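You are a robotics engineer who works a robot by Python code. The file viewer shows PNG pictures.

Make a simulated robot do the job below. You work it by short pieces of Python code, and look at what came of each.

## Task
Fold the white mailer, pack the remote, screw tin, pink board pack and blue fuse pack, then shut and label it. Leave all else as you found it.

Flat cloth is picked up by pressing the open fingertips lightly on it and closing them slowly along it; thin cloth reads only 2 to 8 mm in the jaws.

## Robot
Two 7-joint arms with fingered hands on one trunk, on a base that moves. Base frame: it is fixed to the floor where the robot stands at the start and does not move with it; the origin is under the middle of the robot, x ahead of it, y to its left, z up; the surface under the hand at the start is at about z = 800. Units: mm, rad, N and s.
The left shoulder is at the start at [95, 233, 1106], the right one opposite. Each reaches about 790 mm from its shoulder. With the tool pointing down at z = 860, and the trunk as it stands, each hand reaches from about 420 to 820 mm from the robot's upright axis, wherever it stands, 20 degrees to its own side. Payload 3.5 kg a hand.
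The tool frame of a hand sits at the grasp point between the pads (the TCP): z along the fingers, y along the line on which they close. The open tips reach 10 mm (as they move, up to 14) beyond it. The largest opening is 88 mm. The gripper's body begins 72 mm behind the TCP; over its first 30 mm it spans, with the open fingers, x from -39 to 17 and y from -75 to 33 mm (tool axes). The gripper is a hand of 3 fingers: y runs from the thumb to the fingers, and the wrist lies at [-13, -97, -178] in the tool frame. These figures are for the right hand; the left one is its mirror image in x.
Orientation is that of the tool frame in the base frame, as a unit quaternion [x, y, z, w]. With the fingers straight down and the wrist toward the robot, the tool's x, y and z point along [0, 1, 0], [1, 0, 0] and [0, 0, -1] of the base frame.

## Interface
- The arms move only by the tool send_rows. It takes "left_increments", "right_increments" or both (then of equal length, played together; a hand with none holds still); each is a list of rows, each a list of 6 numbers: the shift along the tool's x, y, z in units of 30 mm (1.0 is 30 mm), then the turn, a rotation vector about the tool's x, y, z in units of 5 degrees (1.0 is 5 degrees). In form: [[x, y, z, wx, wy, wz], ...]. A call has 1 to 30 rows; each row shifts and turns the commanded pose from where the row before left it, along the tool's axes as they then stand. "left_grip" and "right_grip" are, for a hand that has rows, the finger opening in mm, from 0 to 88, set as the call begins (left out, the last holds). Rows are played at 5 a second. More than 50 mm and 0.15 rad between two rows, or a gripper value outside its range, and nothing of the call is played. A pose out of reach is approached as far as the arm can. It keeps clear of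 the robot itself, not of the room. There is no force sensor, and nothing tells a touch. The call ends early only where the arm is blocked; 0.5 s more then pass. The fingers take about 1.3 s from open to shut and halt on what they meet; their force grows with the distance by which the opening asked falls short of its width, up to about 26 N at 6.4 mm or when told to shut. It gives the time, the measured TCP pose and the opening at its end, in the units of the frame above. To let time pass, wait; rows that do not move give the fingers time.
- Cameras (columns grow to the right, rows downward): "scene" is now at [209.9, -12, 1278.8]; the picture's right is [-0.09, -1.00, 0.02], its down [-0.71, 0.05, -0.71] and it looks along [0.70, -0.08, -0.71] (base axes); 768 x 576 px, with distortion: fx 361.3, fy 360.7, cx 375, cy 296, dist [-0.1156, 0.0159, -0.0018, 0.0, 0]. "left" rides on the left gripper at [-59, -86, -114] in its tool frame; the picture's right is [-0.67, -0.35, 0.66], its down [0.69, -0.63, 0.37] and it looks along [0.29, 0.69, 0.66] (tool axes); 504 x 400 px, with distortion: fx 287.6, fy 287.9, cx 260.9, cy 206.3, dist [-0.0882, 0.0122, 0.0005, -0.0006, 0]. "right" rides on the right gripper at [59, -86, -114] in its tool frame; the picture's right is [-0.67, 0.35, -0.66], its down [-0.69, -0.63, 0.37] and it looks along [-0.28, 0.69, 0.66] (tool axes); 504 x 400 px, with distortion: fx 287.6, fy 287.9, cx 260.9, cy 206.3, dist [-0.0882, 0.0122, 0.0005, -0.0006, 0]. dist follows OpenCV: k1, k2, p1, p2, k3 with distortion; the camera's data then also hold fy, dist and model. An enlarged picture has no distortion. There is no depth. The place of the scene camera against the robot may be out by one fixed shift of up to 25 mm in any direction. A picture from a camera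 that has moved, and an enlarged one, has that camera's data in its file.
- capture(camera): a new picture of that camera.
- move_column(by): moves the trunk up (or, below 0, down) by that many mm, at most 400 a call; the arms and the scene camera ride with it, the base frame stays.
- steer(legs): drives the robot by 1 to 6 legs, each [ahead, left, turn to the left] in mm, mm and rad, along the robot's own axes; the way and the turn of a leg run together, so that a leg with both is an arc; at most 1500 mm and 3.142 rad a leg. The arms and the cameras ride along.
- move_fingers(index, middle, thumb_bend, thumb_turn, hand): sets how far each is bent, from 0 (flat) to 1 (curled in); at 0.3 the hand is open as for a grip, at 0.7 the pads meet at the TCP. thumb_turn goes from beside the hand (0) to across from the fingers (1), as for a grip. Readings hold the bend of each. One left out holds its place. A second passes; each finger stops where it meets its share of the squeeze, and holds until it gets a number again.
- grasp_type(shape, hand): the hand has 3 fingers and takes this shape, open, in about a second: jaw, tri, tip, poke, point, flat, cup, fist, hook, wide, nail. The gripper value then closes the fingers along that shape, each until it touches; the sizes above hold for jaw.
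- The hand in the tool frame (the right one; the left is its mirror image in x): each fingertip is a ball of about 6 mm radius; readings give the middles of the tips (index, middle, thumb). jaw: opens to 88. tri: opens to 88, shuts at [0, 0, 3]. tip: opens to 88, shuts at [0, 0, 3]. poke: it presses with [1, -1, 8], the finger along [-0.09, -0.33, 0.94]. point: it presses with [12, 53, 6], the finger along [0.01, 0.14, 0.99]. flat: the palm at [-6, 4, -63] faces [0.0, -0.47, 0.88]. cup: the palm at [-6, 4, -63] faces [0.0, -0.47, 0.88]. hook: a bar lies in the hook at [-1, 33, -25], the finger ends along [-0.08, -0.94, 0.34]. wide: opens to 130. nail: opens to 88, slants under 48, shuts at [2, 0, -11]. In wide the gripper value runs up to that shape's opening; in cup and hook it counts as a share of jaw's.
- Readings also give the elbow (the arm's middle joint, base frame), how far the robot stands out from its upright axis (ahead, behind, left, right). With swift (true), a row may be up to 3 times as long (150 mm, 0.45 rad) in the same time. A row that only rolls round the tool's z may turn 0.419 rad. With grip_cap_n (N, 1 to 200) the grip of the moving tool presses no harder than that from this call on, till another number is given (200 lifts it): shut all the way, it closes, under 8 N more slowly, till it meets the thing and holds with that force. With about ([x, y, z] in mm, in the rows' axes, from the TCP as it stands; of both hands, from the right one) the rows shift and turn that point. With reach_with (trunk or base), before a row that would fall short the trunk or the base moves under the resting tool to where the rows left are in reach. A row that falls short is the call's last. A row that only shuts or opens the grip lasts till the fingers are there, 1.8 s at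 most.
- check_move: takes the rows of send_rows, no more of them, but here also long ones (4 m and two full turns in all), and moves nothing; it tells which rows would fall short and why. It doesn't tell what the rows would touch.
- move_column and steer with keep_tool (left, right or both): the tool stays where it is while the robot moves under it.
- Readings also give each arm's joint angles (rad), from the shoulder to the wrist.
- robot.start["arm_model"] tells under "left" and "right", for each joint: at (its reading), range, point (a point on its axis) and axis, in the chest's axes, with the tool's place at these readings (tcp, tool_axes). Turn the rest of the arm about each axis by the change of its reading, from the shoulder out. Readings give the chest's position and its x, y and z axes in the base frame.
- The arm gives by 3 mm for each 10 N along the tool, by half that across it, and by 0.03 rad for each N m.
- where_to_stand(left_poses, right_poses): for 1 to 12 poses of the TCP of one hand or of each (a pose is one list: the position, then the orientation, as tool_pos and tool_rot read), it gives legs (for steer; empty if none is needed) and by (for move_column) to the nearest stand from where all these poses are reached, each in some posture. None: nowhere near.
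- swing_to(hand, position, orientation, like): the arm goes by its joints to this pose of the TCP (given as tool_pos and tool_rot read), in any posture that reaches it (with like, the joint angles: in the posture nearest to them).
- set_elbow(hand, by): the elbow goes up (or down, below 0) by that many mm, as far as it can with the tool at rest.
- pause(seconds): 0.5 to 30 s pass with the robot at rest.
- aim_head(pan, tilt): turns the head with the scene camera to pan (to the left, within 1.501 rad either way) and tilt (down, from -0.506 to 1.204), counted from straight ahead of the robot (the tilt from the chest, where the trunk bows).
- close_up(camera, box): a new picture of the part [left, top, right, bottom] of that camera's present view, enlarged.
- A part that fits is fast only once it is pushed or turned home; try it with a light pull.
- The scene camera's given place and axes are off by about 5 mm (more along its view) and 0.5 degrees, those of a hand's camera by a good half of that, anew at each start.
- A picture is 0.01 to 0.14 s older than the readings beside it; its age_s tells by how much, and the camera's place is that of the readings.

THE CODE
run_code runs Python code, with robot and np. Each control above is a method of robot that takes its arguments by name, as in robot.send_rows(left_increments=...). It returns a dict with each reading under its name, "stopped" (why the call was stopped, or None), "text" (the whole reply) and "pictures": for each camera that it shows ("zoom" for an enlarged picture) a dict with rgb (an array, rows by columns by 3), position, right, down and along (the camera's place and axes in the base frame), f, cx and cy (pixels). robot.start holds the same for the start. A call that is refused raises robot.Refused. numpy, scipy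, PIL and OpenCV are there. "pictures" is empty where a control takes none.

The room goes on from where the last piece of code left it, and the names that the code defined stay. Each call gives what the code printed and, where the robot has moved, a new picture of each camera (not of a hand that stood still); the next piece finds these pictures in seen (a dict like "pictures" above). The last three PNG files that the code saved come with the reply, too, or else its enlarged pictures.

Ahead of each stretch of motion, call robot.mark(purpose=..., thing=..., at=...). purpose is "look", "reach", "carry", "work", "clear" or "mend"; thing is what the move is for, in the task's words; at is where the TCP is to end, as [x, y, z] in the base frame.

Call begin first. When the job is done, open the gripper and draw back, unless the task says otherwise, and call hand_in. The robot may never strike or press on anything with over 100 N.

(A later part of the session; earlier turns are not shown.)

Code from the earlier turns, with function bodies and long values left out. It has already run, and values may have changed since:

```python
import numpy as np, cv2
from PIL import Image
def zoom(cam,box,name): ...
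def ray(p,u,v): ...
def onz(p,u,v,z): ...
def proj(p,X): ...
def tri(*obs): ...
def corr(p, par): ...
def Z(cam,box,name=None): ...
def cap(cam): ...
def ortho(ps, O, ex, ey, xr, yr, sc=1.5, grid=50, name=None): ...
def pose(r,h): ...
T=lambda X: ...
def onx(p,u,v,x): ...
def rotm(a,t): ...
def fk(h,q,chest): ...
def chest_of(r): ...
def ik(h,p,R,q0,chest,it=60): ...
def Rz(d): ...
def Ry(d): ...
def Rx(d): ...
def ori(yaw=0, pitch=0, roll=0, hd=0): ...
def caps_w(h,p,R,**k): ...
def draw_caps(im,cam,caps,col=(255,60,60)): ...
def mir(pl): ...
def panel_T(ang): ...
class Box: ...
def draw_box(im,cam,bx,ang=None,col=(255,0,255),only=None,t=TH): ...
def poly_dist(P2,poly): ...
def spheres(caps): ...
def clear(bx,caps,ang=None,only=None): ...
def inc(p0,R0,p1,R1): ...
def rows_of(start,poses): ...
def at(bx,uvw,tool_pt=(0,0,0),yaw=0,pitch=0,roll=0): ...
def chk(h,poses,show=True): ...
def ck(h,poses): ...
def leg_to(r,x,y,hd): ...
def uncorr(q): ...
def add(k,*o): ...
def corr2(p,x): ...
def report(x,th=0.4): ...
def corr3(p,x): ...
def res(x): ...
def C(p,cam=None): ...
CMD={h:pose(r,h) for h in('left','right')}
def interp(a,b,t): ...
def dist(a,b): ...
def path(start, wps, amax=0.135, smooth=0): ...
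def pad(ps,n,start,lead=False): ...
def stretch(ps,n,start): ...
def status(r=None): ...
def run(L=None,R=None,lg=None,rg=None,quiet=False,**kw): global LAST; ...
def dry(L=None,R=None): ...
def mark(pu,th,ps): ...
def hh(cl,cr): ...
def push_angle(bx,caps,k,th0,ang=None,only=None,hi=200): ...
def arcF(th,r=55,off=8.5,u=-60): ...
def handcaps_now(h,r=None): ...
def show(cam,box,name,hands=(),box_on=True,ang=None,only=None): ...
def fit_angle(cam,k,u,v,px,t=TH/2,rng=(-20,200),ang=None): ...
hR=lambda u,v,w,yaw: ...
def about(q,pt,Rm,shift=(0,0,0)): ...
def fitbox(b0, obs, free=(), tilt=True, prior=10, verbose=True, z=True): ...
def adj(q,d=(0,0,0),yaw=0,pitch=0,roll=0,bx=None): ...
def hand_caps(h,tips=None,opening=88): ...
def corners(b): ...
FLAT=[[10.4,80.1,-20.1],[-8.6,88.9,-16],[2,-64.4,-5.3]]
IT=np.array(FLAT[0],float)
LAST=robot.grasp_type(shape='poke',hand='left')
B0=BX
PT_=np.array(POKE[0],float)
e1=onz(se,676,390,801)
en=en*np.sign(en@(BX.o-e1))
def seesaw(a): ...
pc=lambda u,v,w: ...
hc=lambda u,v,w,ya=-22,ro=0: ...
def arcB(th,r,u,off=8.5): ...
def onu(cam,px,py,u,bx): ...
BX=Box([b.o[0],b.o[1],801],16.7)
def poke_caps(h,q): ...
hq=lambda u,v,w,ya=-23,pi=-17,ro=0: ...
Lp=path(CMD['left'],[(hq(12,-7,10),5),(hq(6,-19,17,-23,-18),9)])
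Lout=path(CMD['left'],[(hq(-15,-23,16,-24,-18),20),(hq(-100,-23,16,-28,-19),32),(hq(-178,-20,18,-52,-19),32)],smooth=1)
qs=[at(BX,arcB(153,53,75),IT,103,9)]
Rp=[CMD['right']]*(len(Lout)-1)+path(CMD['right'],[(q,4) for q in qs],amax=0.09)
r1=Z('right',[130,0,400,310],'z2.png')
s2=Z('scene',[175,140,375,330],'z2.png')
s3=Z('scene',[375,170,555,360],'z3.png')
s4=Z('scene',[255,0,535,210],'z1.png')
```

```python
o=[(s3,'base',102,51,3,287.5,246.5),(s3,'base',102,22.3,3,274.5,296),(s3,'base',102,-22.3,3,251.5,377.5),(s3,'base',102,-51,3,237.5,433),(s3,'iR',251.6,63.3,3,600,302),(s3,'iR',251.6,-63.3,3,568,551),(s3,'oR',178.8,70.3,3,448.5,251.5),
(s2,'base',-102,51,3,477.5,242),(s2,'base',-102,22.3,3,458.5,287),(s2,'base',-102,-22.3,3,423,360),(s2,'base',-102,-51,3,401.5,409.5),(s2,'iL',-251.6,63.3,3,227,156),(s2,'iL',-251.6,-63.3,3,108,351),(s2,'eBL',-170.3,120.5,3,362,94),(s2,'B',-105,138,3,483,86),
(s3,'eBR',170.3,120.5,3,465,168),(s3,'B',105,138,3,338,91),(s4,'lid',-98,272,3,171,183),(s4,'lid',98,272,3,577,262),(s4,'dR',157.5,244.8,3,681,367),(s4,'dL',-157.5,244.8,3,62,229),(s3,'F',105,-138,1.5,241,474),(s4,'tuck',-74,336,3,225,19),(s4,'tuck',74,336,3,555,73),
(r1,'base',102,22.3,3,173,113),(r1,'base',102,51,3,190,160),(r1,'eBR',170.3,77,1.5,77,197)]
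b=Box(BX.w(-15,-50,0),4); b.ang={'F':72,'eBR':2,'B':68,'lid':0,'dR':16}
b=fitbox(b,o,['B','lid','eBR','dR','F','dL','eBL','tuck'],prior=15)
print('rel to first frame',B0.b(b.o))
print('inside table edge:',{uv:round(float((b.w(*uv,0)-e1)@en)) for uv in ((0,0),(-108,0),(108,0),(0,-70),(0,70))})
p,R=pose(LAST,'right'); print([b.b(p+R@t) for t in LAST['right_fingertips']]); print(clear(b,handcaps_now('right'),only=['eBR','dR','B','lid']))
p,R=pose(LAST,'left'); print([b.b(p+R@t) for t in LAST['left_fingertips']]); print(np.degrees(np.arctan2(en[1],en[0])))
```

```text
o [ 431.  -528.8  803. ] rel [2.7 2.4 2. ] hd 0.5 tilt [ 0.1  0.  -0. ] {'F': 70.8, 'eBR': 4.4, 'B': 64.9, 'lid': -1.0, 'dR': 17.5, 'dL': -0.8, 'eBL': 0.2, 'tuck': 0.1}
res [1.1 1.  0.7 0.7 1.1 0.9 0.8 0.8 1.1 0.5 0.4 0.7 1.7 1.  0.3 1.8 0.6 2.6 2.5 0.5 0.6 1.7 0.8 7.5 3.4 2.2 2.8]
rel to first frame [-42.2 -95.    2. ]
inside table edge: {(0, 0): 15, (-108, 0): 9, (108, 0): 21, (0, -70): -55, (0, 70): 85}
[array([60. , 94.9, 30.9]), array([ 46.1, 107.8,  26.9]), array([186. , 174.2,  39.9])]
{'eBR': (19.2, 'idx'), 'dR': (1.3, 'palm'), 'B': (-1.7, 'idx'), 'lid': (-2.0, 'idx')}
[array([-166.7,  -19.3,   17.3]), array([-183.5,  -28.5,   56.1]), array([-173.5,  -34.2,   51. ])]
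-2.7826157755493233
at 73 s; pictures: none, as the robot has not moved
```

```python
BX=Box([b.o[0],b.o[1],801],0.5); BX.ang={'F':71,'eBR':4,'B':65,'lid':-1,'dR':17}
BN=Box(BX.w(0,38,0),0.5); BN.ang=dict(BX.ang)
hq=lambda u,v,w,ya=-23,pi=-17,ro=0,bx=None: at(bx or BX,(u,v,w),PT_,ya,pi,ro)
Lp=path(CMD['left'],[(hq(-120,5,30,-32),28),(hq(-8,35,28,-25),32),(hq(-5,36,6,-25),8)],smooth=1)
qE=at(BN,(153,108,36),IT,87,5)
Rp=path(CMD['right'],[(at(BX,(85,128,36),IT,108,7),18),(qE,22)],smooth=1)
dry(Lp,Rp)
for q in Lp: print(BX.b(q[0]+q[1]@PT_),min(clear(BX,poke_caps('left',q),only=['F','eFL','B','eBL','dL']).items(),key=lambda x:x[1]))
for q in Rp: print(BX.b(q[0]+q[1]@IT),min(clear(BX,caps_w('right',*q,tips=FLAT),dict(BX.ang,B=60)).items(),key=lambda x:x[1]),BX.b(q[0]+q[1]@FLAT[2]))
print(min(clear(BN,caps_w('right',*qE,tips=FLAT),dict(BX.ang,B=60)).items(),key=lambda x:x[1]))
```

```text
9 rows; ['every row is in reach']
[-144.9   -7.7   23.7] ('eFL', (29.5, 'thumb'))
[-121.     2.9   28. ] ('eFL', (39.7, 'thenar'))
[-94.2  11.8  29.4] ('F', (42.0, 'cam'))
[-65.7  19.6  29. ] ('F', (37.1, 'cam'))
[-37.   27.2  28.5] ('F', (32.8, 'cam'))
[-15.2  33.1  26.3] ('F', (28.3, 'cam'))
[-7.1 35.3 20.7] ('F', (22.2, 'cam'))
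[-6.  35.7 13.4] ('F', (15.3, 'cam'))
[-5. 36.  6.] ('F', (8.7, 'cam'))
[ 72.5 110.6  34.4] ('lid', (2.3, 'idx')) [201.6 177.4  40.1]
[ 84.2 123.2  35.5] ('lid', (11.7, 'idx')) [218.9 178.   39. ]
[ 99.  131.2  35.9] ('dR', (21.0, 'idx')) [238.3 173.1  37.8]
[116.1 136.3  36. ] ('dR', (29.3, 'idx')) [258.8 164.7  36.5]
[134.2 141.1  36. ] ('eBR', (35.7, 'idx')) [278.9 155.8  35.2]
[153. 146.  36.] ('eBR', (42.6, 'idx')) [298.5 146.8  33.9]
('eBR', (6.4, 'idx'))
at 73 s; pictures: scene
```

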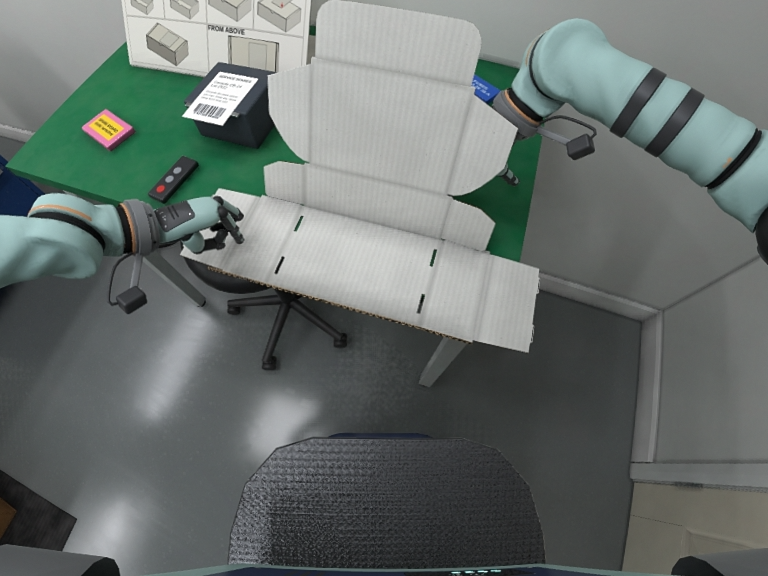

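```python
Lp=path(CMD['left'],[(hq(-120,5,30,-32,-15),28),(hq(-8,35,28,-25,-14),32),(hq(-5,36,5.5,-25,-14),8)],smooth=1)
Lp=Lp+[Lp[-1]]+path(Lp[-1],[(hq(-5,36+40,5.5,-25,-14),9)])
dry(Lp,Rp)
mark('mend','white mailer: slide it back onto the table',Lp[-1])
run(Lp,Rp)
s3=Z('scene',[375,130,565,340],'z3.png'); s2=Z('scene',[175,120,375,310],'z2.png')
```

```text
15 rows; ['every row is in reach']
left uvw [-4.5 74.9 10.6] err [3.4 1.8 2.6] rot(deg) [ 0.  -0.2 -0.3] open 0.0 [0.71, 0.93, 1.0, 1.0] tips [[-1.0, 1.2, 3.0], [7.2, -2.6, -39.3], [-4.2, -3.1, -34.1]]
right uvw [237.4 152.3  22.7] err [ 2.5  0.2 -0.3] rot(deg) [-0.  -0.   0.2] open 132.8 [0.0, 0.01, 0.01, 0.94] tips [[10.0, 81.4, -21.4], [-8.6, 88.5, -17.0], [2.3, -66.2, -5.8]]
t 76.2 stopped None chest [64.1, -681.4, 1094.6]
at 76 s; pictures: scene, right, left, z3.png, z2.png
```

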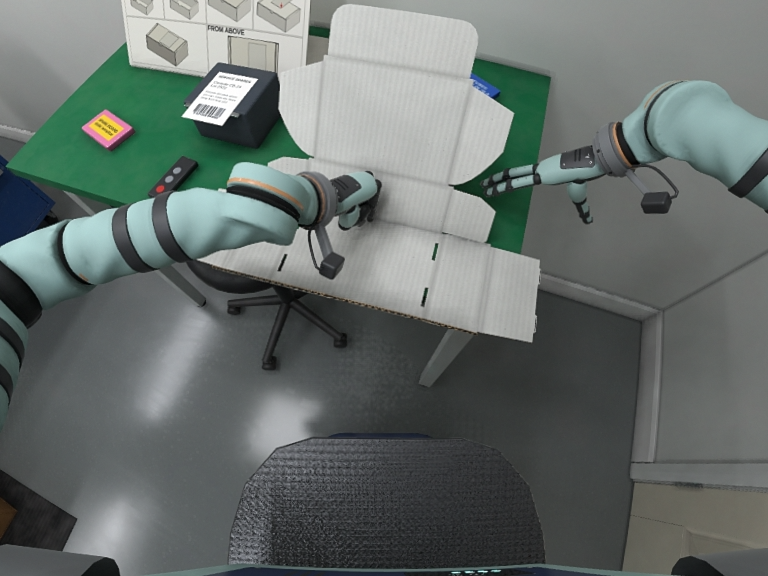

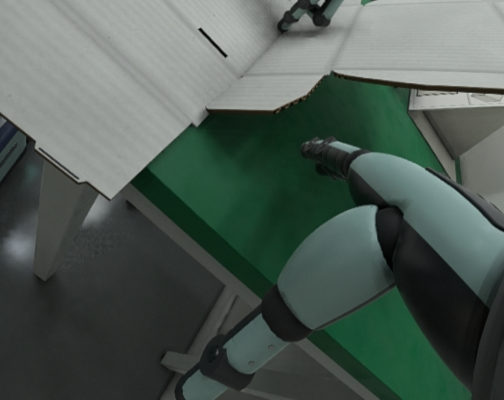

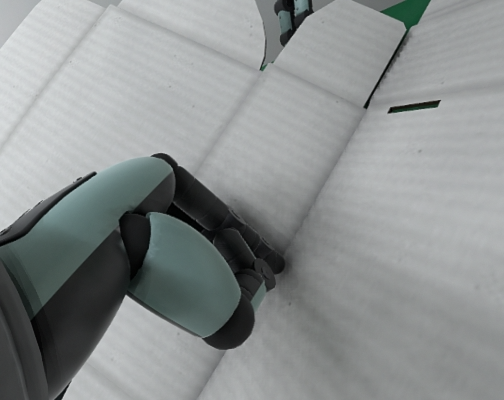

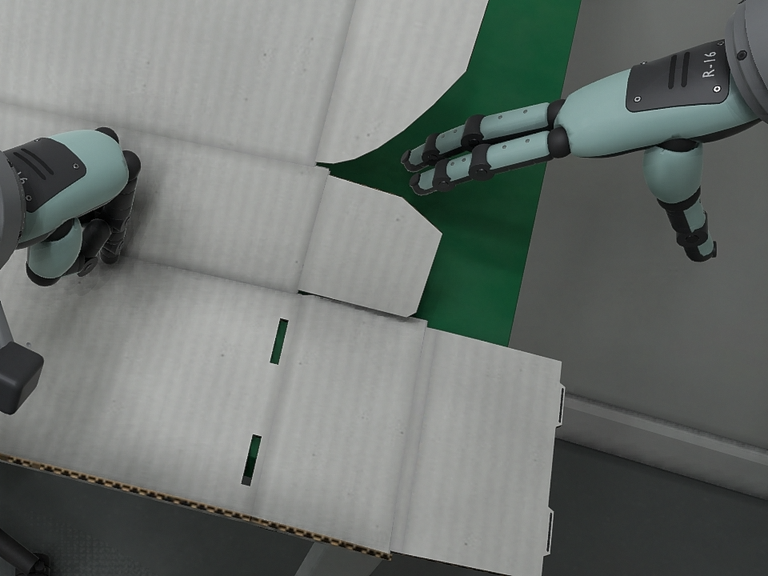

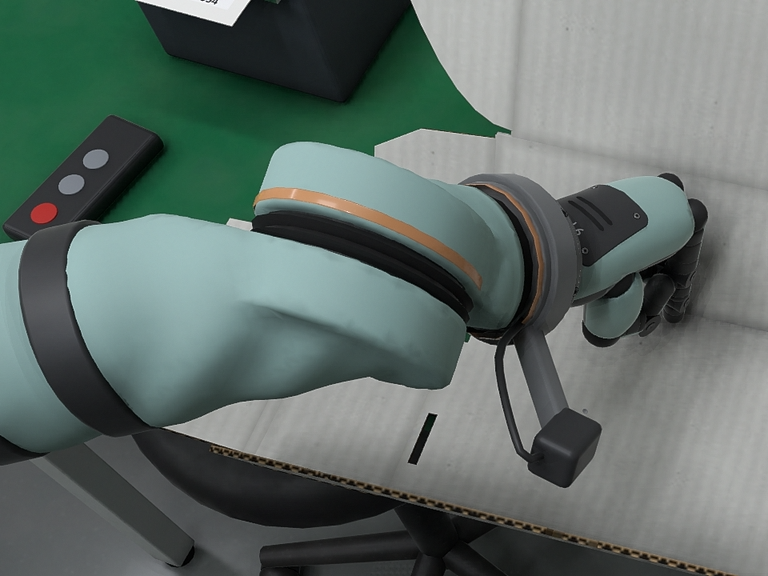

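```python
s4=Z('scene',[255,0,535,210],'z1.png'); R2=cap('right'); L2=cap('left')
o=[(s3,'base',102,51,3,284,319.5),(s3,'base',102,22.3,3,274,363),(s3,'base',102,-22.3,3,256.5,436),(s3,'base',102,-51,3,246,485),(s3,'iR',251.6,63.3,3,561,362),(s3,'oR',178.8,70.3,3,426,321),
(s2,'base',-102,-22.3,3,433,414),(s2,'base',-102,-51,3,412.5,463),(s2,'eBL',-170.3,120.5,3,375,146),(s2,'eBL',-145.3,134.3,3,419,128),
(s3,'eBR',170.3,120.5,3,441,235),(s3,'eBR',145.3,134.3,3,403,197),(s3,'B',105,138,3,329,168),(s3,'F',105,-138,1.5,247,519),
(R2,'base',102,22.3,3,199,29),(R2,'base',102,51,3,226,56),(L2,'base',102,51,3,388.5,110.5),(L2,'base',102,22.3,3,439,103),(L2,'B',105,138,3,270,63)]
b=Box(BX.w(0,14,0),0.5); b.ang=dict(BX.ang,B=55)
b=fitbox(b,o,['B','eBR','F','eBL'],prior=15); print(BX.b(b.o))
p,R=pose(LAST,'left'); print([b.b(p+R@t) for t in LAST['left_fingertips']]); print(clear(b,poke_caps('left',(p,R)),only=['B','base']))
```

```text
o [ 440.  -531.   800.4] rel [ 2.3 -5.  -0.6] hd 1.9 tilt [ 1.   0.1 -0. ] {'F': 71.4, 'eBR': 7.6, 'B': 51.8, 'lid': -1.0, 'dR': 17.0, 'eBL': 2.3}
res [0.9 0.5 0.6 0.9 1.2 1.  1.  0.9 0.6 1.3 0.3 1.1 2.2 0.4 1.9 1.1 0.8 0.2 1.7]
[ 2.3  9.  -0.6]
[array([-3.4, 67.4,  7.5]), array([-17.2,  59.3,  47.7]), array([-6.6, 54.8, 42.6])]
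{'B': (-3.5, 'idxtip'), 'base': (-2.0, 'idxtip')}
at 76 s; pictures: z1.png
```

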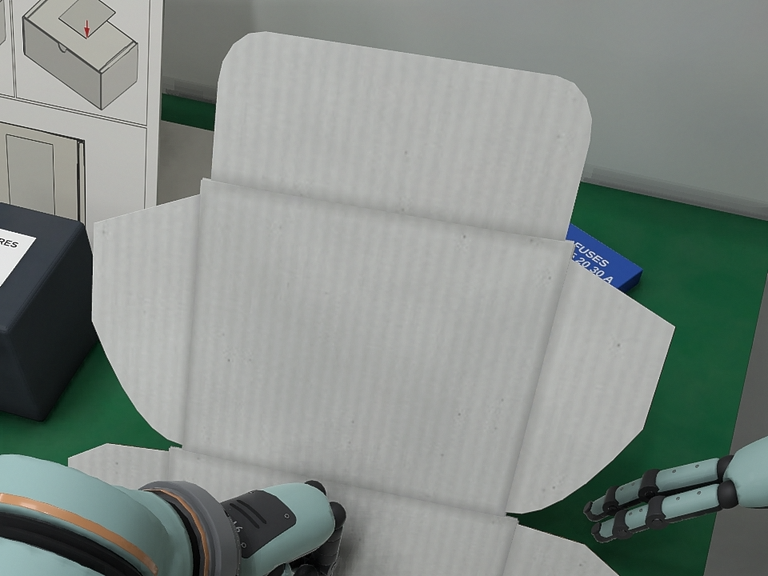

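```python
BX=Box([b.o[0],b.o[1],801],1.9); BX.ang={'F':71,'eBR':5,'B':52,'lid':-1,'dR':17}
BN=Box(BX.w(0,34,0),1.9); BN.ang=dict(BX.ang)
cur=CMD['left']
Lp=path(cur,[((cur[0]+BX.R@[-1,35,1.5],cur[1]),9)])
qE=at(BN,(153,115,31),IT,86,5)
Rp=path(CMD['right'],[(qE,7)])
print(min(clear(BN,caps_w('right',*qE,tips=FLAT),dict(BX.ang,B=50)).items(),key=lambda x:x[1]),BN.b(qE[0]+qE[1]@FLAT[2]))
dry(Lp,Rp)
mark('mend','white mailer: slide it back onto the table',Lp[-1])
run(Lp,Rp)
tgt=BN.w(0,-510,0); print(tgt,leg_to(LAST,tgt[0],tgt[1],np.radians(1.0)))
# arm check for the new stand
def chest_at(x,y,hd):
    c,Rc=chest_of(LAST); x0,y0,h0=LAST['robot x, y, heading']; Rr=rotm([0,0,1],hd-h0)
    return np.array([x,y,0])+Rr@(c-[x0,y0,0]),Rr@Rc
chN=chest_at(tgt[0],tgt[1],np.radians(1.0))
for h in('left','right'):
    q,e,er,pts=ik(h,*CMD[h],LAST[h+'_joint angles'],chN); print(h,np.round(q,2).tolist(),e,er)
show('scene',[175,100,575,340],'z1.png',box_on=False)
im=cap('scene'); x=im['rgb'].copy(); draw_box(x,im,BN); Image.fromarray(x).save('z1.png')
```

```text
('eBR', (5.8, 'idx')) [298.5 113.2  28.9]
4 rows; ['every row is in reach']
left uvw [ -7.2 100.   11.4] err [2.4 0.7 1.9] rot(deg) [ 0.1 -0.1 -0.3] open 0.0 [0.71, 0.93, 1.0, 1.0] tips [[-1.8, 2.1, 3.5], [7.2, -2.6, -39.3], [-4.2, -3.1, -34.1]]
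right uvw [238.  152.   17.8] err [ 2.9 -1.7 -0.2] rot(deg) [-0.  -0.  -0.2] open 132.8 [0.0, 0.01, 0.01, 0.94] tips [[10.0, 81.4, -21.4], [-8.6, 88.5, -17.0], [2.3, -66.2, -5.8]]
t 78.2 stopped None chest [64.6, -681.4, 1094.2]
[ -35.8 -546.8  801. ] [-40.56021038597237, 155.57794453255178, -0.27054670748005666]
left [1.09, 0.63, -1.0, 1.77, 0.74, -1.24, 1.27] 2.2737367544323206e-13 3.636558221673806e-16
right [1.23, 0.7, -0.62, 0.85, 2.1, -1.77, -0.73] 7.190186943645084e-13 5.481339339533537e-16
at 78 s; pictures: scene, right, left, z1.png
```

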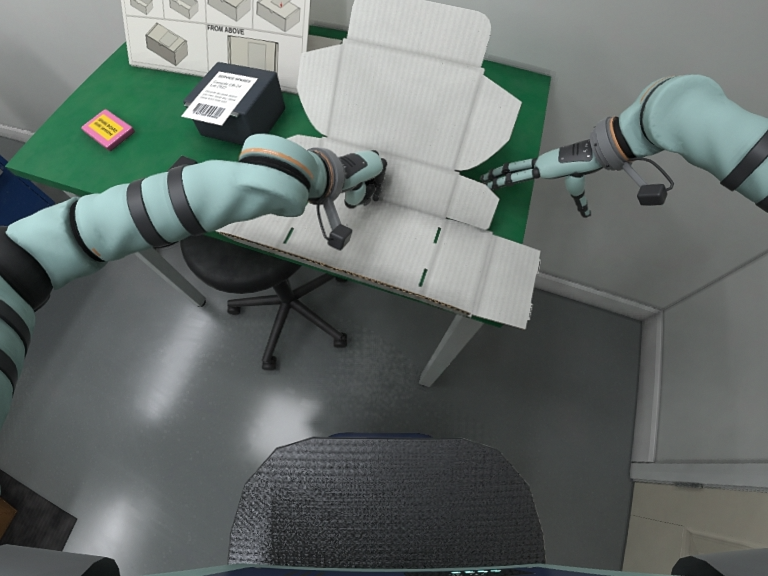

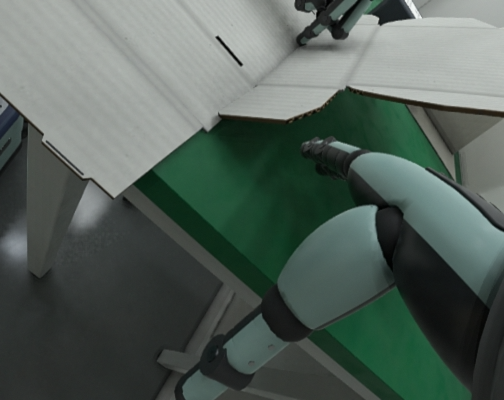

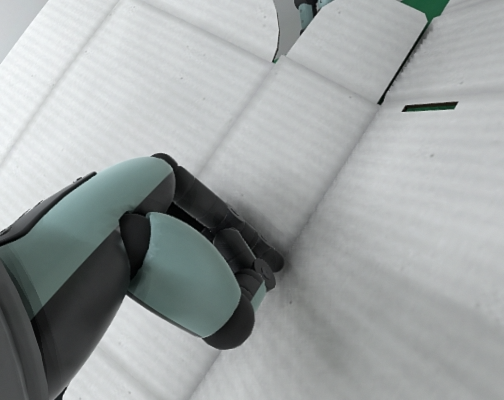

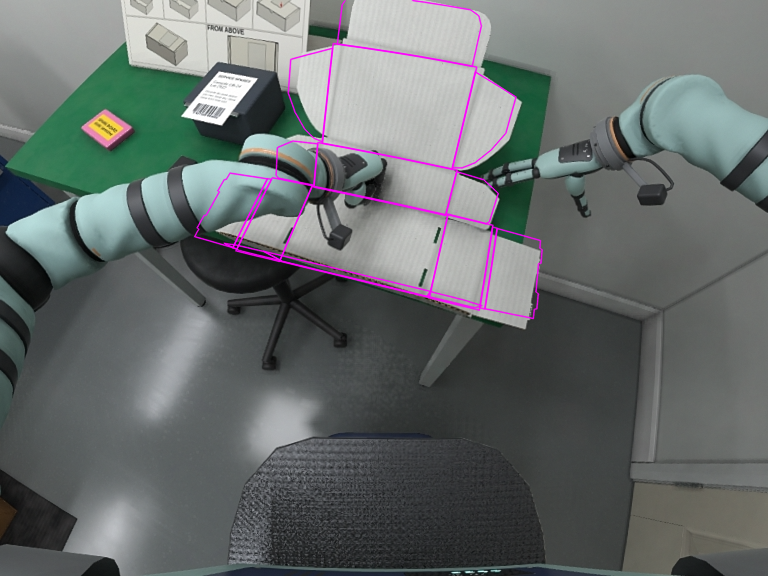

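```python
lg=leg_to(LAST,-36,-525,np.radians(-0.5)); print(lg)
mark('reach','white mailer: stand square to it',CMD['right'])
before={h:pose(LAST,h) for h in('left','right')}
LAST=robot.steer(legs=[lg],keep_tool='both'); print(LAST['text']); status()
```

```text
[-39.81685731339026, 176.78376847926666, -0.29672664625997164]
time: 82.5
left_tool_pos: [541.9, -525.6, 810.6]
left_tool_rot: [0.837, 0.533, 0.067, 0.1]
left_opening: 0.0
left_shape: poke
left_bend: [0.71, 0.93, 1.0, 1.0]
left_fingertips: [[-1.6, -0.4, 2.3], [7.2, -2.6, -39.3], [-4.2, -3.1, -34.1]]
left_joint angles: [1.114, 0.609, -1.019, 1.773, 0.73, -1.292, 1.333]
left_elbow: [307.2, -192.6, 946.6]
right_tool_pos: [601.1, -768.9, 817.4]
right_tool_rot: [0.024, 0.999, -0.046, -0.003]
right_opening: 132.8
right_shape: fingers
right_bend: [0.0, 0.01, 0.01, 0.94]
right_fingertips: [[10.0, 81.4, -21.4], [-8.6, 88.5, -17.0], [2.3, -66.2, -5.8]]
right_joint angles: [1.342, 0.773, -0.934, 0.798, 2.323, -1.646, -0.86]
right_elbow: [323.6, -890.0, 1030.4]
trunk travel left (down, up): [-175.0, 280.0]
robot x, y, heading: [-35.9, -523.5, -0.01]
stands out: [706.0, 260.0, 400.0, 428.0]
chest position: [4.1, -522.3, 1094.1]
chest axes: [[0.9775, -0.0144, -0.2103], [0.0148, 0.9999, 0.0006], [0.2103, -0.0037, 0.9776]]
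head pan, tilt: [0.002, 0.951]
left uvw [ -2.  102.    9.6] err [7.6 2.7 0.1] rot(deg) [-0.   0.4 -0.5] open 0.0 [0.71, 0.93, 1.0, 1.0] tips [[-1.6, -0.4, 2.3], [7.2, -2.6, -39.3], [-4.2, -3.1, -34.1]]
right uvw [243.1 153.1  16.4] err [ 8.1 -0.5 -1.6] rot(deg) [-0.2 -0.3 -0.7] open 132.8 [0.0, 0.01, 0.01, 0.94] tips [[10.0, 81.4, -21.4], [-8.6, 88.5, -17.0], [2.3, -66.2, -5.8]]
t 82.5 stopped None chest [4.1, -522.3, 1094.1]
at 82 s; pictures: scene, right, left
```

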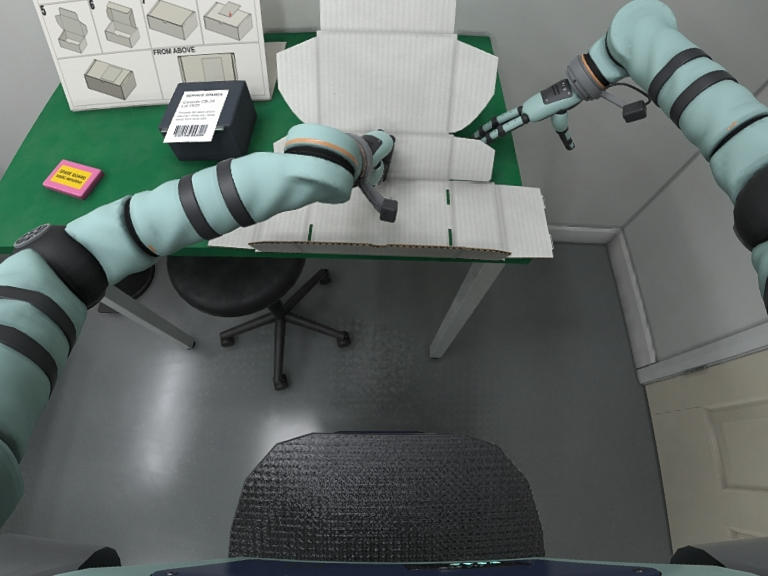

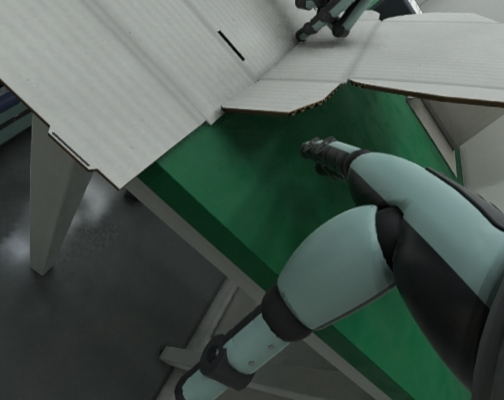

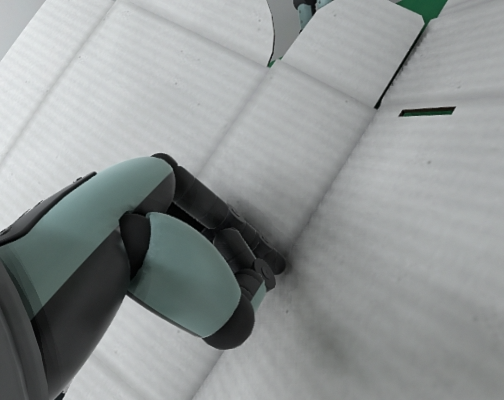

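```python
CMD['right']=pose(LAST,'right'); p,R=pose(LAST,'left'); CMD['left']=(p-[0,0,3],R)
s3=Z('scene',[400,105,580,275],'z3.png'); s2=Z('scene',[190,170,370,275],'z2.png'); s4=Z('scene',[255,0,535,170],'z1.png')
```

```text
at 82 s; pictures: z3.png, z2.png, z1.png
```

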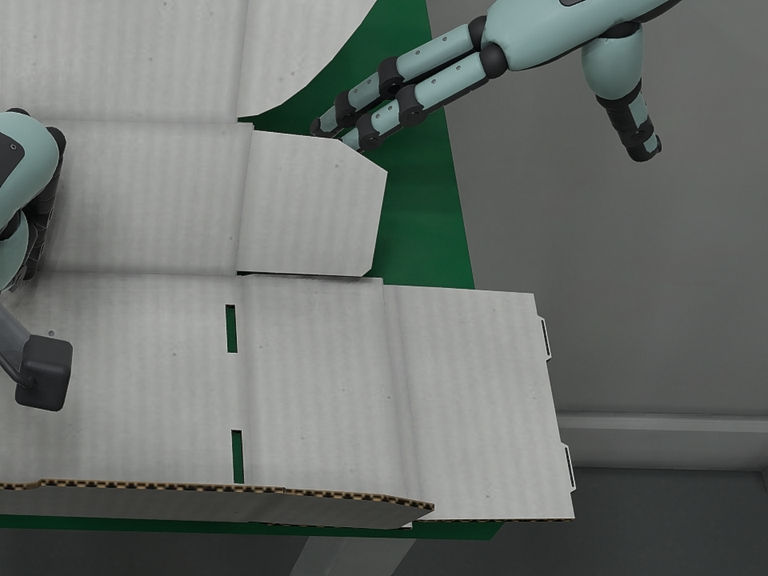

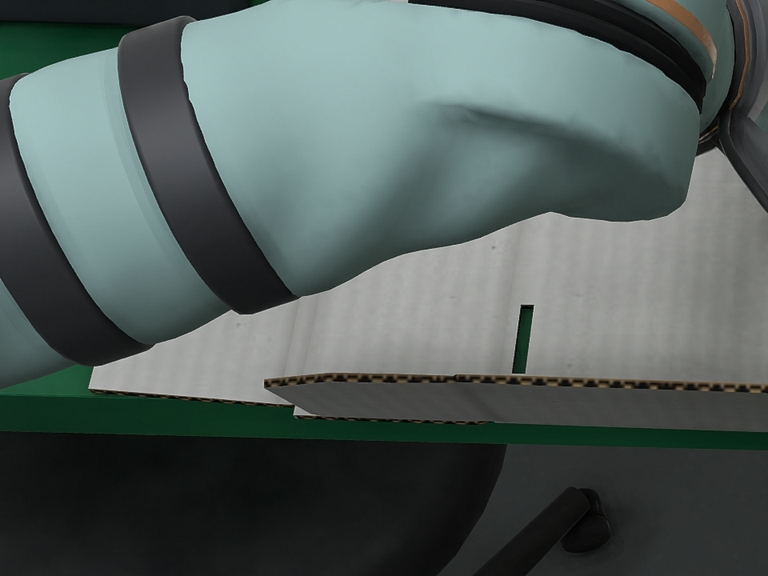

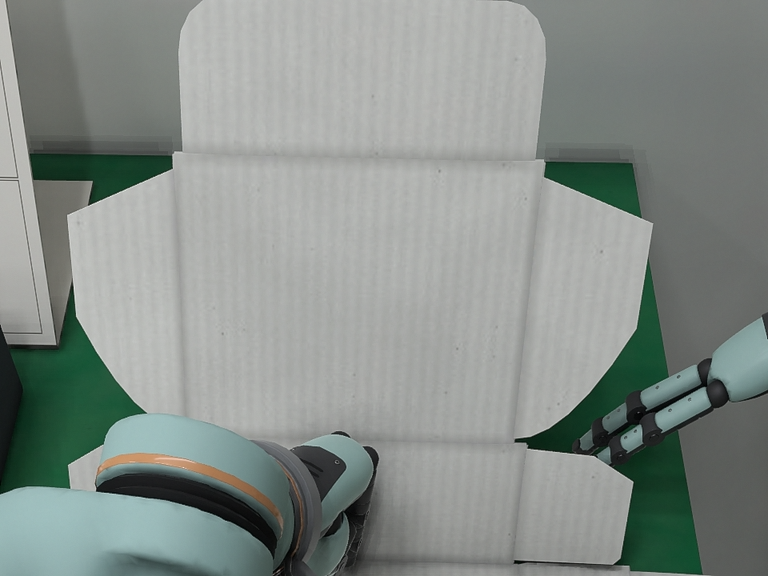

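```python
R2=cap('right'); L2=cap('left')
o=[(s3,'base',102,51,3,230,305),(s3,'base',102,22.3,3,233,352),(s3,'base',102,-22.3,3,236.5,430.5),(s3,'iR',251.6,63.3,3,533,293),(s3,'iR',251.6,-63.3,3,575,518),(s3,'oR',178.8,70.3,3,382.5,278),
(s2,'base',-102,-22.3,3,527,305),(s2,'iL',-251.6,-63.3,3,88,389),(s4,'eBL',-170.3,120.5,3,69,465),
(s3,'eBR',170.3,120.5,3,386.5,172),(s3,'eBR',145.3,134.3,3,338,139),(s3,'B',105,138,3,252,123),(s3,'F',105,-138,1.5,284,491),(s2,'F',-105,-138,1.5,455,377),
(s4,'lid',-98,272,3,173,152),(s4,'lid',98,272,3,544,160),(s4,'dR',157.5,244.8,3,652,224),(s4,'dL',-157.5,244.8,3,68,215),
(R2,'base',102,22.3,3,219,32),(R2,'base',102,51,3,244,60),(L2,'base',102,51,3,400,114),(L2,'base',102,22.3,3,455,110),(L2,'B',105,138,3,277,59)]
b=Box([473,-528,801],-1); b.ang=dict(BX.ang)
b=fitbox(b,o,['B','eBR','F','lid','dR'],prior=15)
BX=Box([b.o[0],b.o[1],801],b.hd); BX.ang=dict(b.ang)
print('L tip',BX.b(pose(LAST,'left')[0]+pose(LAST,'left')[1]@PT_),'R tip',BX.b(CMD['right'][0]+CMD['right'][1]@IT))
print('edge',BX.b(onz(s2,0,392,801)),BX.b(onz(s2,768,432,801)),BX.b(onz(s3,0,517,801)),BX.b(onz(s3,502,524,801)),[round(float((BX.w(u,-63,0)-e1)@en),1) for u in (-250,0,250)])
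def ear_tip(bx,k,phi,d,r,off=8.5,ang=None):
    a=dict(bx.ang if ang is None else ang); a[k]=phi
    sg=1 if k[2]=='R' else -1; sv=1 if k[1]=='B' else -1
    return bx.b(bx.pt(k,sg*(105+d),sv*(70+r),1.5-off,a))
for phi in (0,30,60,90,120,142): print(phi,ear_tip(BX,'eBR',phi,48,35),ear_tip(BX,'eFR',phi,48,35))
```

```text
o [ 478.  -524.6  803.3] rel [-3.5  5.   2.3] hd -2.7 tilt [ 0.   0.2 -0. ] {'F': 71.2, 'eBR': 2.7, 'B': 51.0, 'lid': 0.5, 'dR': 25.6}
res [0.3 0.2 0.1 0.8 0.6 0.7 0.2 0.2 0.8 0.1 0.3 2.1 0.3 1.1 2.2 3.7 0.5 1.4 1.  1.  3.9 5.8 1. ]
L tip [ 0.8 66.9  7. ] R tip [156.7 124.1  29.1]
edge [-286.2  -62.3    0. ] [-13.5 -68.    0. ] [ -6.5 -69.6   0. ] [221.  -64.5   0. ] [-1.6, -1.1, -0.6]
0 [153.   98.6  23.4] [153.  -89.3  31.9]
30 [150.8  79.1  39.2] [150.8 -65.5  40. ]
60 [136.4  63.   52.2] [136.4 -45.9  46.7]
90 [113.5  54.7  58.9] [113.5 -35.8  50.1]
120 [88.4 56.4 57.5] [ 88.4 -37.9  49.4]
142 [72.4 63.8 51.5] [ 72.4 -47.   46.3]
at 82 s; pictures: none, as the robot has not moved
```

```python
def place(bx,h,capsf,tool_pt,k,ang,uv,R,pen=2.0,side=-1,only=None,parts=None):
    # put tool_pt on the normal through flat point uv of panel k so that the hand just presses the panel by pen
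    Ts=panel_T(ang); P=bx.w(Ts[k][0]@[uv[0],uv[1],1.5]+Ts[k][1]); n=bx.R@Ts[k][0][:,2]*side
    s_=45.
    for _ in range(40):
        q=(P+n*s_-R@tool_pt,R); cs=capsf(h,q)
        if parts: cs=[c for c in cs if c[0] in parts]
        c=min(clear(bx,cs,ang,only or [k]).values())[0]
        if c<0.15: break
        s_-=max(c*0.8,0.1)
    return (P+n*(s_-pen)-R@tool_pt,R)
flat_caps=lambda h,q: caps_w(h,*q,tips=FLAT if h=='right' else [[-t[0],t[1],t[2]] for t in FLAT])
MIDT=(np.array(FLAT[0])+FLAT[1])/2
def ear_arc(bx,h,capsf,tp,k,spec,pen=2.0,ang=None):
    sg=1 if k[2]=='R' else -1; sv=1 if k[1]=='B' else -1; out=[]
    for phi,d,r,ya,pi,*ro in spec:
        a=dict(bx.ang if ang is None else ang); a[k]=phi
        out.append(place(bx,h,capsf,tp,k,a,(sg*(105+d),sv*(70+r)),ori(ya,pi,ro[0] if ro else 0,bx.hd),pen))
    return out
def audit(bx,h,capsf,tp,k,spec,qs,other=None,skip=()):
    for sp,q in zip(spec,qs):
        a=dict(bx.ang); a[k]=sp[0]; cs=capsf(h,q); c=clear(bx,cs,a); me=c.pop(k)
        for x in skip: c.pop(x)
        print(sp[0],bx.b(q[0]+q[1]@tp),me,sorted(c.items(),key=lambda x:x[1])[:2],hh(cs,other) if other else '')
BX.ang['dR']=22
spB=[(5,47,38,86,5),(30,47,36,86,5),(55,46,32,85,6),(80,45,27,83,7),(100,45,23,80,8),(120,45,20,77,9),(140,45,18,74,10)]
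qB=ear_arc(BX,'right',flat_caps,MIDT,'eBR',spB)
cl=poke_caps('left',pose(LAST,'left'))
audit(BX,'right',flat_caps,MIDT,'eBR',spB,qB,cl)
spF=[(3,47,38,88,5),(30,47,36,90,5),(55,46,33,92,6),(80,45,28,95,7),(100,45,24,98,8),(120,45,21,101,9),(140,45,19,104,10)]
qF=ear_arc(BX,'right',flat_caps,MIDT,'eFR',spF)
audit(BX,'right',flat_caps,MIDT,'eFR',spF,qF,cl)
print(ck('right',qB+qF))
```

```text
5 [154.1 111.1  17.2] (-1.7, 'idx') [('oR', (28.5, 'idxtip')), ('tR', (36.2, 'idxtip'))] (138.6, 'midtip', 'idx')
30 [153.3  84.6  36. ] (-1.8, 'idx') [('oR', (29.2, 'idxtip')), ('tR', (35.0, 'idxtip'))] (130.4, 'midtip', 'idx')
55 [138.4  64.7  47. ] (-2.0, 'idxtip') [('B', (30.8, 'midtip')), ('oR', (35.2, 'midtip'))] (114.5, 'midtip', 'idx')
80 [120.   53.5  49.6] (-1.9, 'midtip') [('B', (27.9, 'midtip')), ('oR', (37.5, 'midtip'))] (97.3, 'midtip', 'idx')
100 [107.1  48.7  48.4] (-1.9, 'midtip') [('B', (28.6, 'midtip')), ('base', (36.2, 'midtip'))] (85.7, 'midtip', 'thumbtip')
120 [93.2 47.5 45.4] (-2.0, 'midtip') [('B', (27.5, 'midtip')), ('base', (33.2, 'midtip'))] (72.3, 'midtip', 'thumbtip')
140 [79.7 50.3 40.6] (-1.9, 'midtip') [('B', (22.2, 'midtip')), ('base', (28.3, 'midtip'))] (59.6, 'midtip', 'thumbtip')
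3 [ 153.1 -100.1   31.4] (-1.9, 'mid') [('oR', (26.2, 'midtip')), ('tR', (37.7, 'mid'))] (123.3, 'midtip', 'cam')
30 [153.3 -71.8  38.9] (-2.0, 'midtip') [('oR', (27.0, 'midtip')), ('tR', (37.1, 'midtip'))] (119.2, 'midtip', 'cam')
55 [143.1 -52.7  42.2] (-1.9, 'midtip') [('oR', (30.2, 'midtip')), ('F', (40.6, 'idxtip'))] (111.1, 'midtip', 'cam')
80 [124.9 -39.1  41.6] (-1.9, 'midtip') [('oR', (29.5, 'midtip')), ('base', (31.5, 'midtip'))] (99.1, 'midtip', 'cam')
100 [107.1 -34.1  39.1] (-1.9, 'midtip') [('base', (26.9, 'midtip')), ('oR', (27.5, 'midtip'))] (87.5, 'idx', 'cam')
120 [ 88.9 -36.4  35.1] (-2.0, 'midtip') [('base', (22.9, 'midtip')), ('F', (27.4, 'idxtip'))] (73.5, 'idx', 'cam')
140 [ 75.3 -43.4  30.6] (-1.9, 'idxtip') [('base', (18.3, 'midtip')), ('F', (19.7, 'idxtip'))] (61.4, 'idx', 'cam')
every row is in reach
at 82 s; pictures: scene
```

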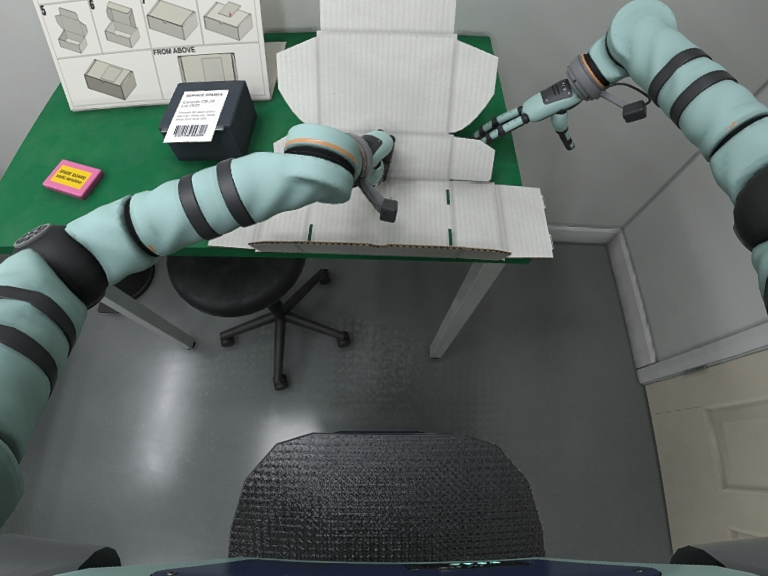

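```python
Rp=path(CMD['right'],[(at(BX,(153,108,24),MIDT,86,5),12)]+[(q,12) for q in qB[1:-1]]+[(qB[-1],8)],amax=0.09)
cur=CMD['left']; Lp=[(cur[0]-[0,0,2],cur[1])]
dry(Lp,Rp)
mark('work','white mailer: fold the back right ear in',Rp[-1])
run(Lp,Rp)
def look(name='z1.png',box=(330,80,580,275),ang=None,only=None):
    p=Z('scene',box); im=p['rgb'].copy(); draw_box(im,p,BX,ang,only=only,t=1.5); Image.fromarray(im).save(name); return p
def lookh(h,name,ang=None,only=None):
    p=cap(h); im=p['rgb'].copy(); draw_box(im,p,BX,ang,only=only,t=1.5); Image.fromarray(im).save(name); return p
A=dict(BX.ang,eBR=140); look(ang=A); lookh('left','z2.png',A,['B','eBR','base']);
```

```text
14 rows; ['every row is in reach']
left uvw [-2.4 63.4  9.9] err [-0.5 -0.4  5.3] rot(deg) [ 0.1 -0.1 -0. ] open 0.0 [0.71, 0.92, 1.0, 1.0] tips [[-1.9, 1.0, 2.5], [7.2, -2.6, -39.3], [-4.2, -3.1, -34.1]]
right uvw [163.3  24.7  37.5] err [ 0.3 -2.7  0. ] rot(deg) [ 0.3 -0.  -0.1] open 133.0 [0.0, 0.0, 0.01, 0.95] tips [[10.0, 81.4, -21.4], [-13.3, 95.2, -25.4], [2.3, -66.2, -5.8]]
t 85.8 stopped None chest [2.1, -524.3, 1094.1]
at 87 s; pictures: scene, right, z1.png, z2.png
```

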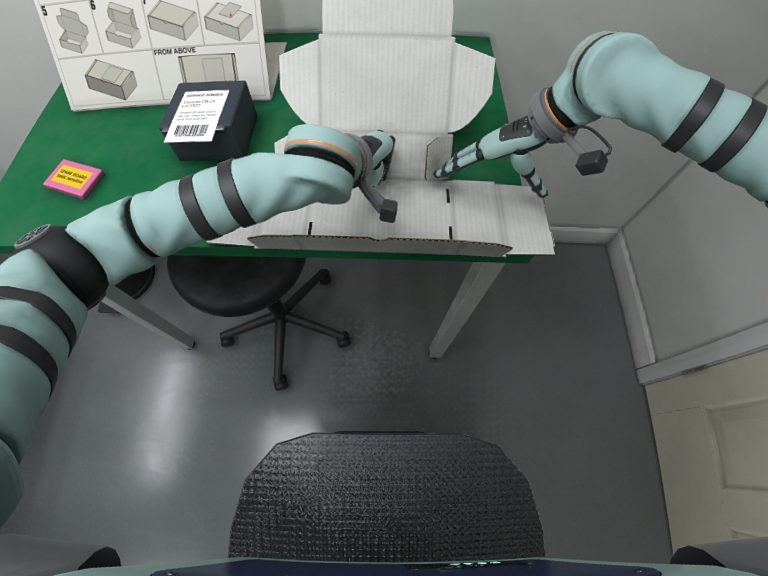

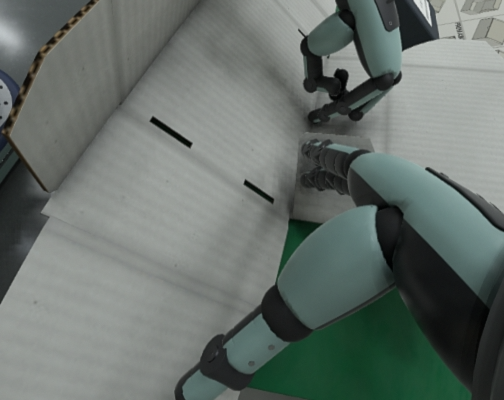

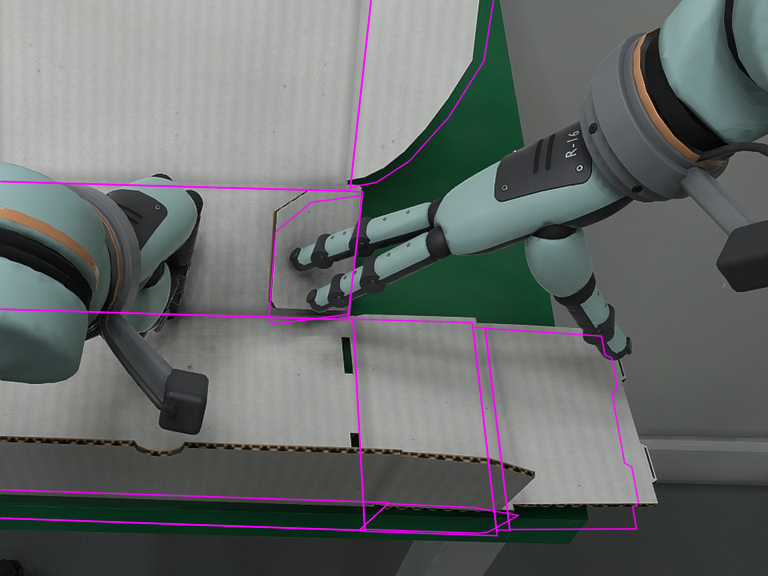

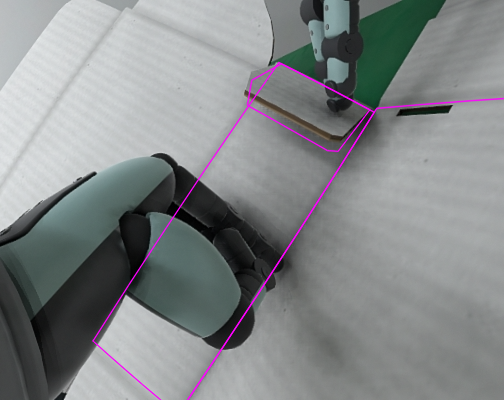

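```python
hq=lambda u,v,w,ya=-23,pi=-15,ro=0,bx=None: at(bx or BX,(u,v,w),PT_,ya,pi,ro)
qF0=at(BX,(155,-112,33),MIDT,88,5)
Ra=path(CMD['right'],[(qB[5],16),(qB[4],16),(qB[3],16),(at(BX,(150,50,48),MIDT,85,6),18)])
Rb=path(Ra[-1],[(at(BX,(192,-10,45),MIDT,87,5),34),(at(BX,(196,-95,38),MIDT,88,5),34),(at(BX,(185,-116,34),MIDT,88,5),20),(qF0,16)],smooth=1)
Lp=[CMD['left']]*len(Ra)+path(CMD['left'],[(hq(0,62,18),7),(hq(-6,8,20),22),(hq(-6,5,4.5),8)],smooth=0)
Rp=Ra+Rb; dry(Lp,Rp)
A=dict(BX.ang,eBR=75)
for q in Rb: print(BX.b(q[0]+q[1]@MIDT),min(clear(BX,flat_caps('right',q),A).items(),key=lambda x:x[1]))
print(clear(BX,poke_caps('left',Lp[-1]),A,['F']))
mark('reach','white mailer: front right ear',Rp[-1])
run(Lp,Rp)
look(ang=A); lookh('left','z2.png',A,['B','eBR','base']); lookh('right','z3.png',A);
```

```text
13 rows; ['every row is in reach']
[169.2  22.5  46.6] ('oR', (34.7, 'midtip'))
[184.9  -6.1  45. ] ('tR', (33.0, 'midtip'))
[192.5 -37.2  42.7] ('iR', (30.8, 'midtip'))
[194.2 -68.9  40. ] ('eFR', (21.7, 'idxtip'))
[192.  -95.9  37.2] ('eFR', (11.9, 'midtip'))
[ 183.6 -111.1   34.7] ('eFR', (14.3, 'midtip'))
[ 170.1 -113.9   33.5] ('eFR', (12.0, 'mid'))
[ 155. -112.   33.] ('eFR', (6.6, 'mid'))
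{'F': (17.2, 'wrist')}
left uvw [-8.6  2.8 11.6] err [0.2 0.8 4.6] rot(deg) [0.1 0.3 0.2] open 0.0 [0.71, 0.92, 1.0, 1.0] tips [[-2.8, -1.0, 1.8], [7.2, -2.6, -39.3], [-4.2, -3.1, -34.1]]
right uvw [ 241.6 -115.2   21.7] err [ 0.8 -1.1 -0.7] rot(deg) [ 0.2 -0.  -0.1] open 133.1 [0.0, 0.0, 0.01, 0.95] tips [[10.0, 81.4, -21.4], [-9.1, 89.1, -16.2], [2.3, -66.2, -5.8]]
t 91.2 stopped None chest [2.5, -523.2, 1095.2]
at 91 s; pictures: scene, right, left, z1.png, z2.png, z3.png
```

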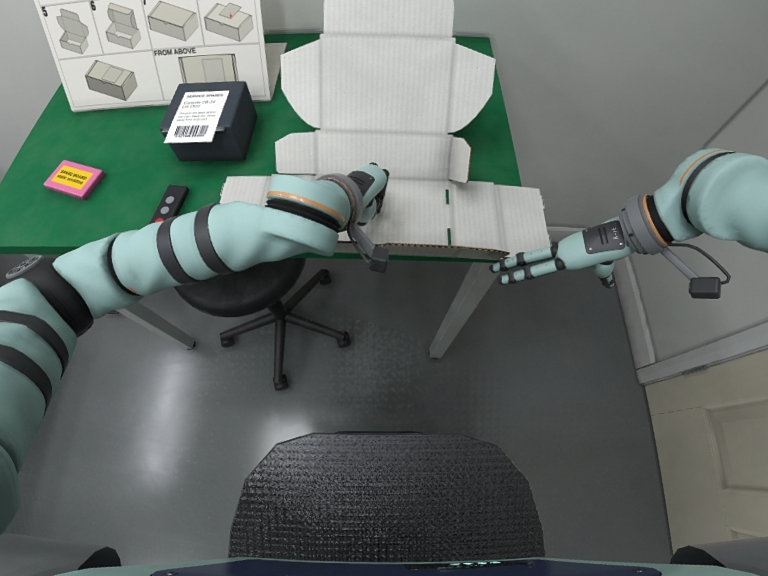

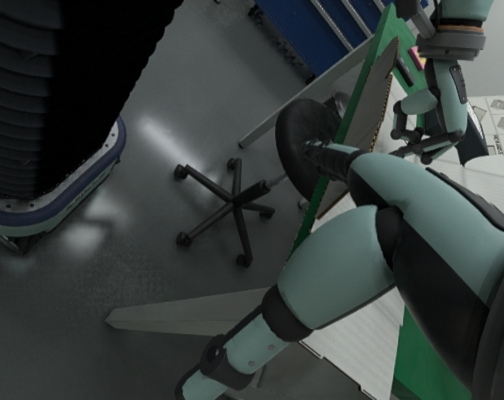

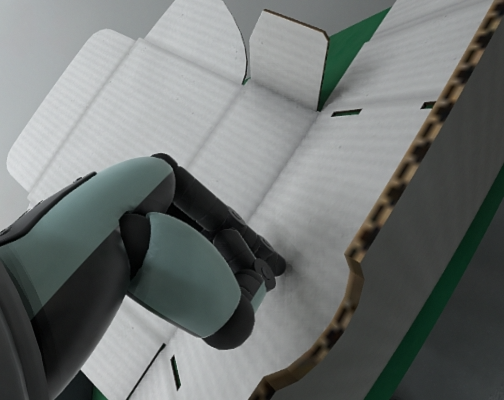

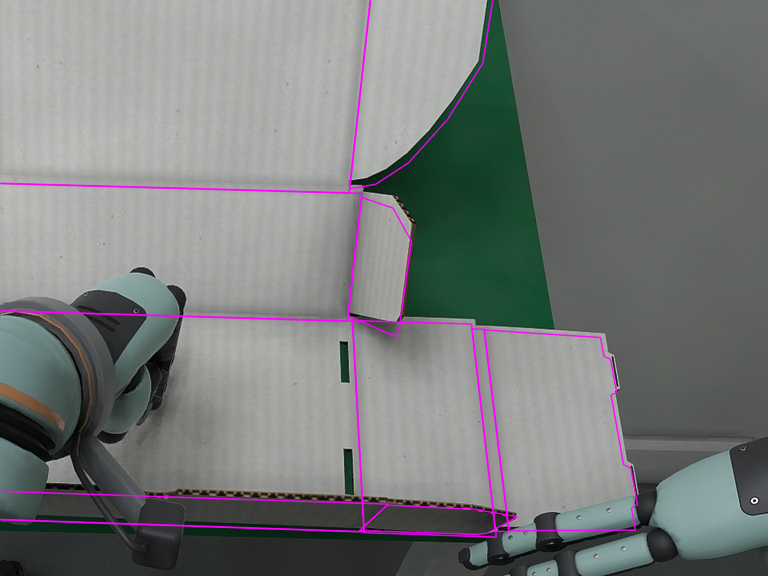

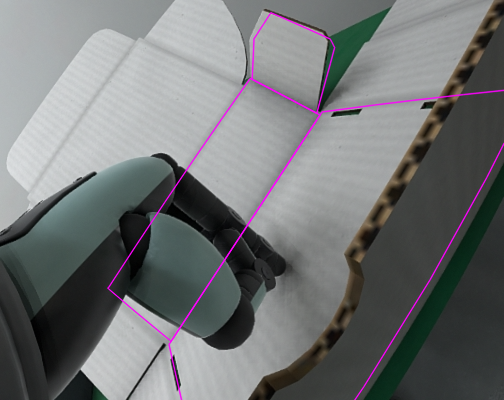

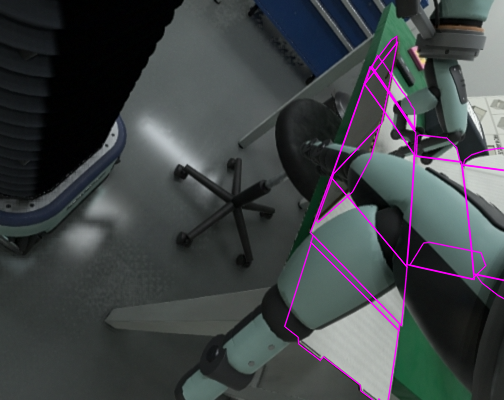

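```python
BX.o=BX.w(0,1,0); BX.ang.update(eBR=75,B=45,F=71)
Af=dict(BX.ang,F=74)
spF=[(10,47,38,88,5),(30,47,36,90,5),(55,46,33,92,6),(80,45,29,95,7),(100,45,26,98,8),(120,45,23,101,9),(140,45,20,104,10)]
qF=ear_arc(BX,'right',flat_caps,MIDT,'eFR',spF,ang=Af)
cl=poke_caps('left',pose(LAST,'left')); print([hh(flat_caps('right',q),cl)[0] for q in qF])
Rp=path(CMD['right'],[(q,12) for q in qF[:-1]]+[(qF[-1],8)],amax=0.09); dry(R=Rp)
mark('work','white mailer: fold the front right ear in',Rp[-1])
run(R=Rp)
A=dict(BX.ang,eFR=140); look(ang=A); lookh('right','z3.png',A,['F','eFR','base']);
```

```text
[138.8, 142.5, 130.3, 109.3, 90.6, 73.2, 62.5]
14 rows; ['every row is in reach']
left uvw [-8.9  1.9 11.6] err [-0.1  0.9  4.6] rot(deg) [0.1 0.3 0.2] open 0.0 [0.71, 0.92, 1.0, 1.0] tips [[-2.3, -0.2, 2.4], [7.2, -2.6, -39.3], [-5.1, -1.5, -34.3]]
right uvw [156.9 -21.   27. ] err [-2.  -0.7 -0.2] rot(deg) [ 0.3  0.2 -0.1] open 133.1 [0.0, 0.0, 0.01, 0.95] tips [[10.0, 81.4, -21.4], [-9.7, 91.3, -20.4], [2.3, -66.2, -5.8]]
t 94.5 stopped None chest [3.1, -523.5, 1094.9]
at 95 s; pictures: scene, right, z1.png, z3.png
```

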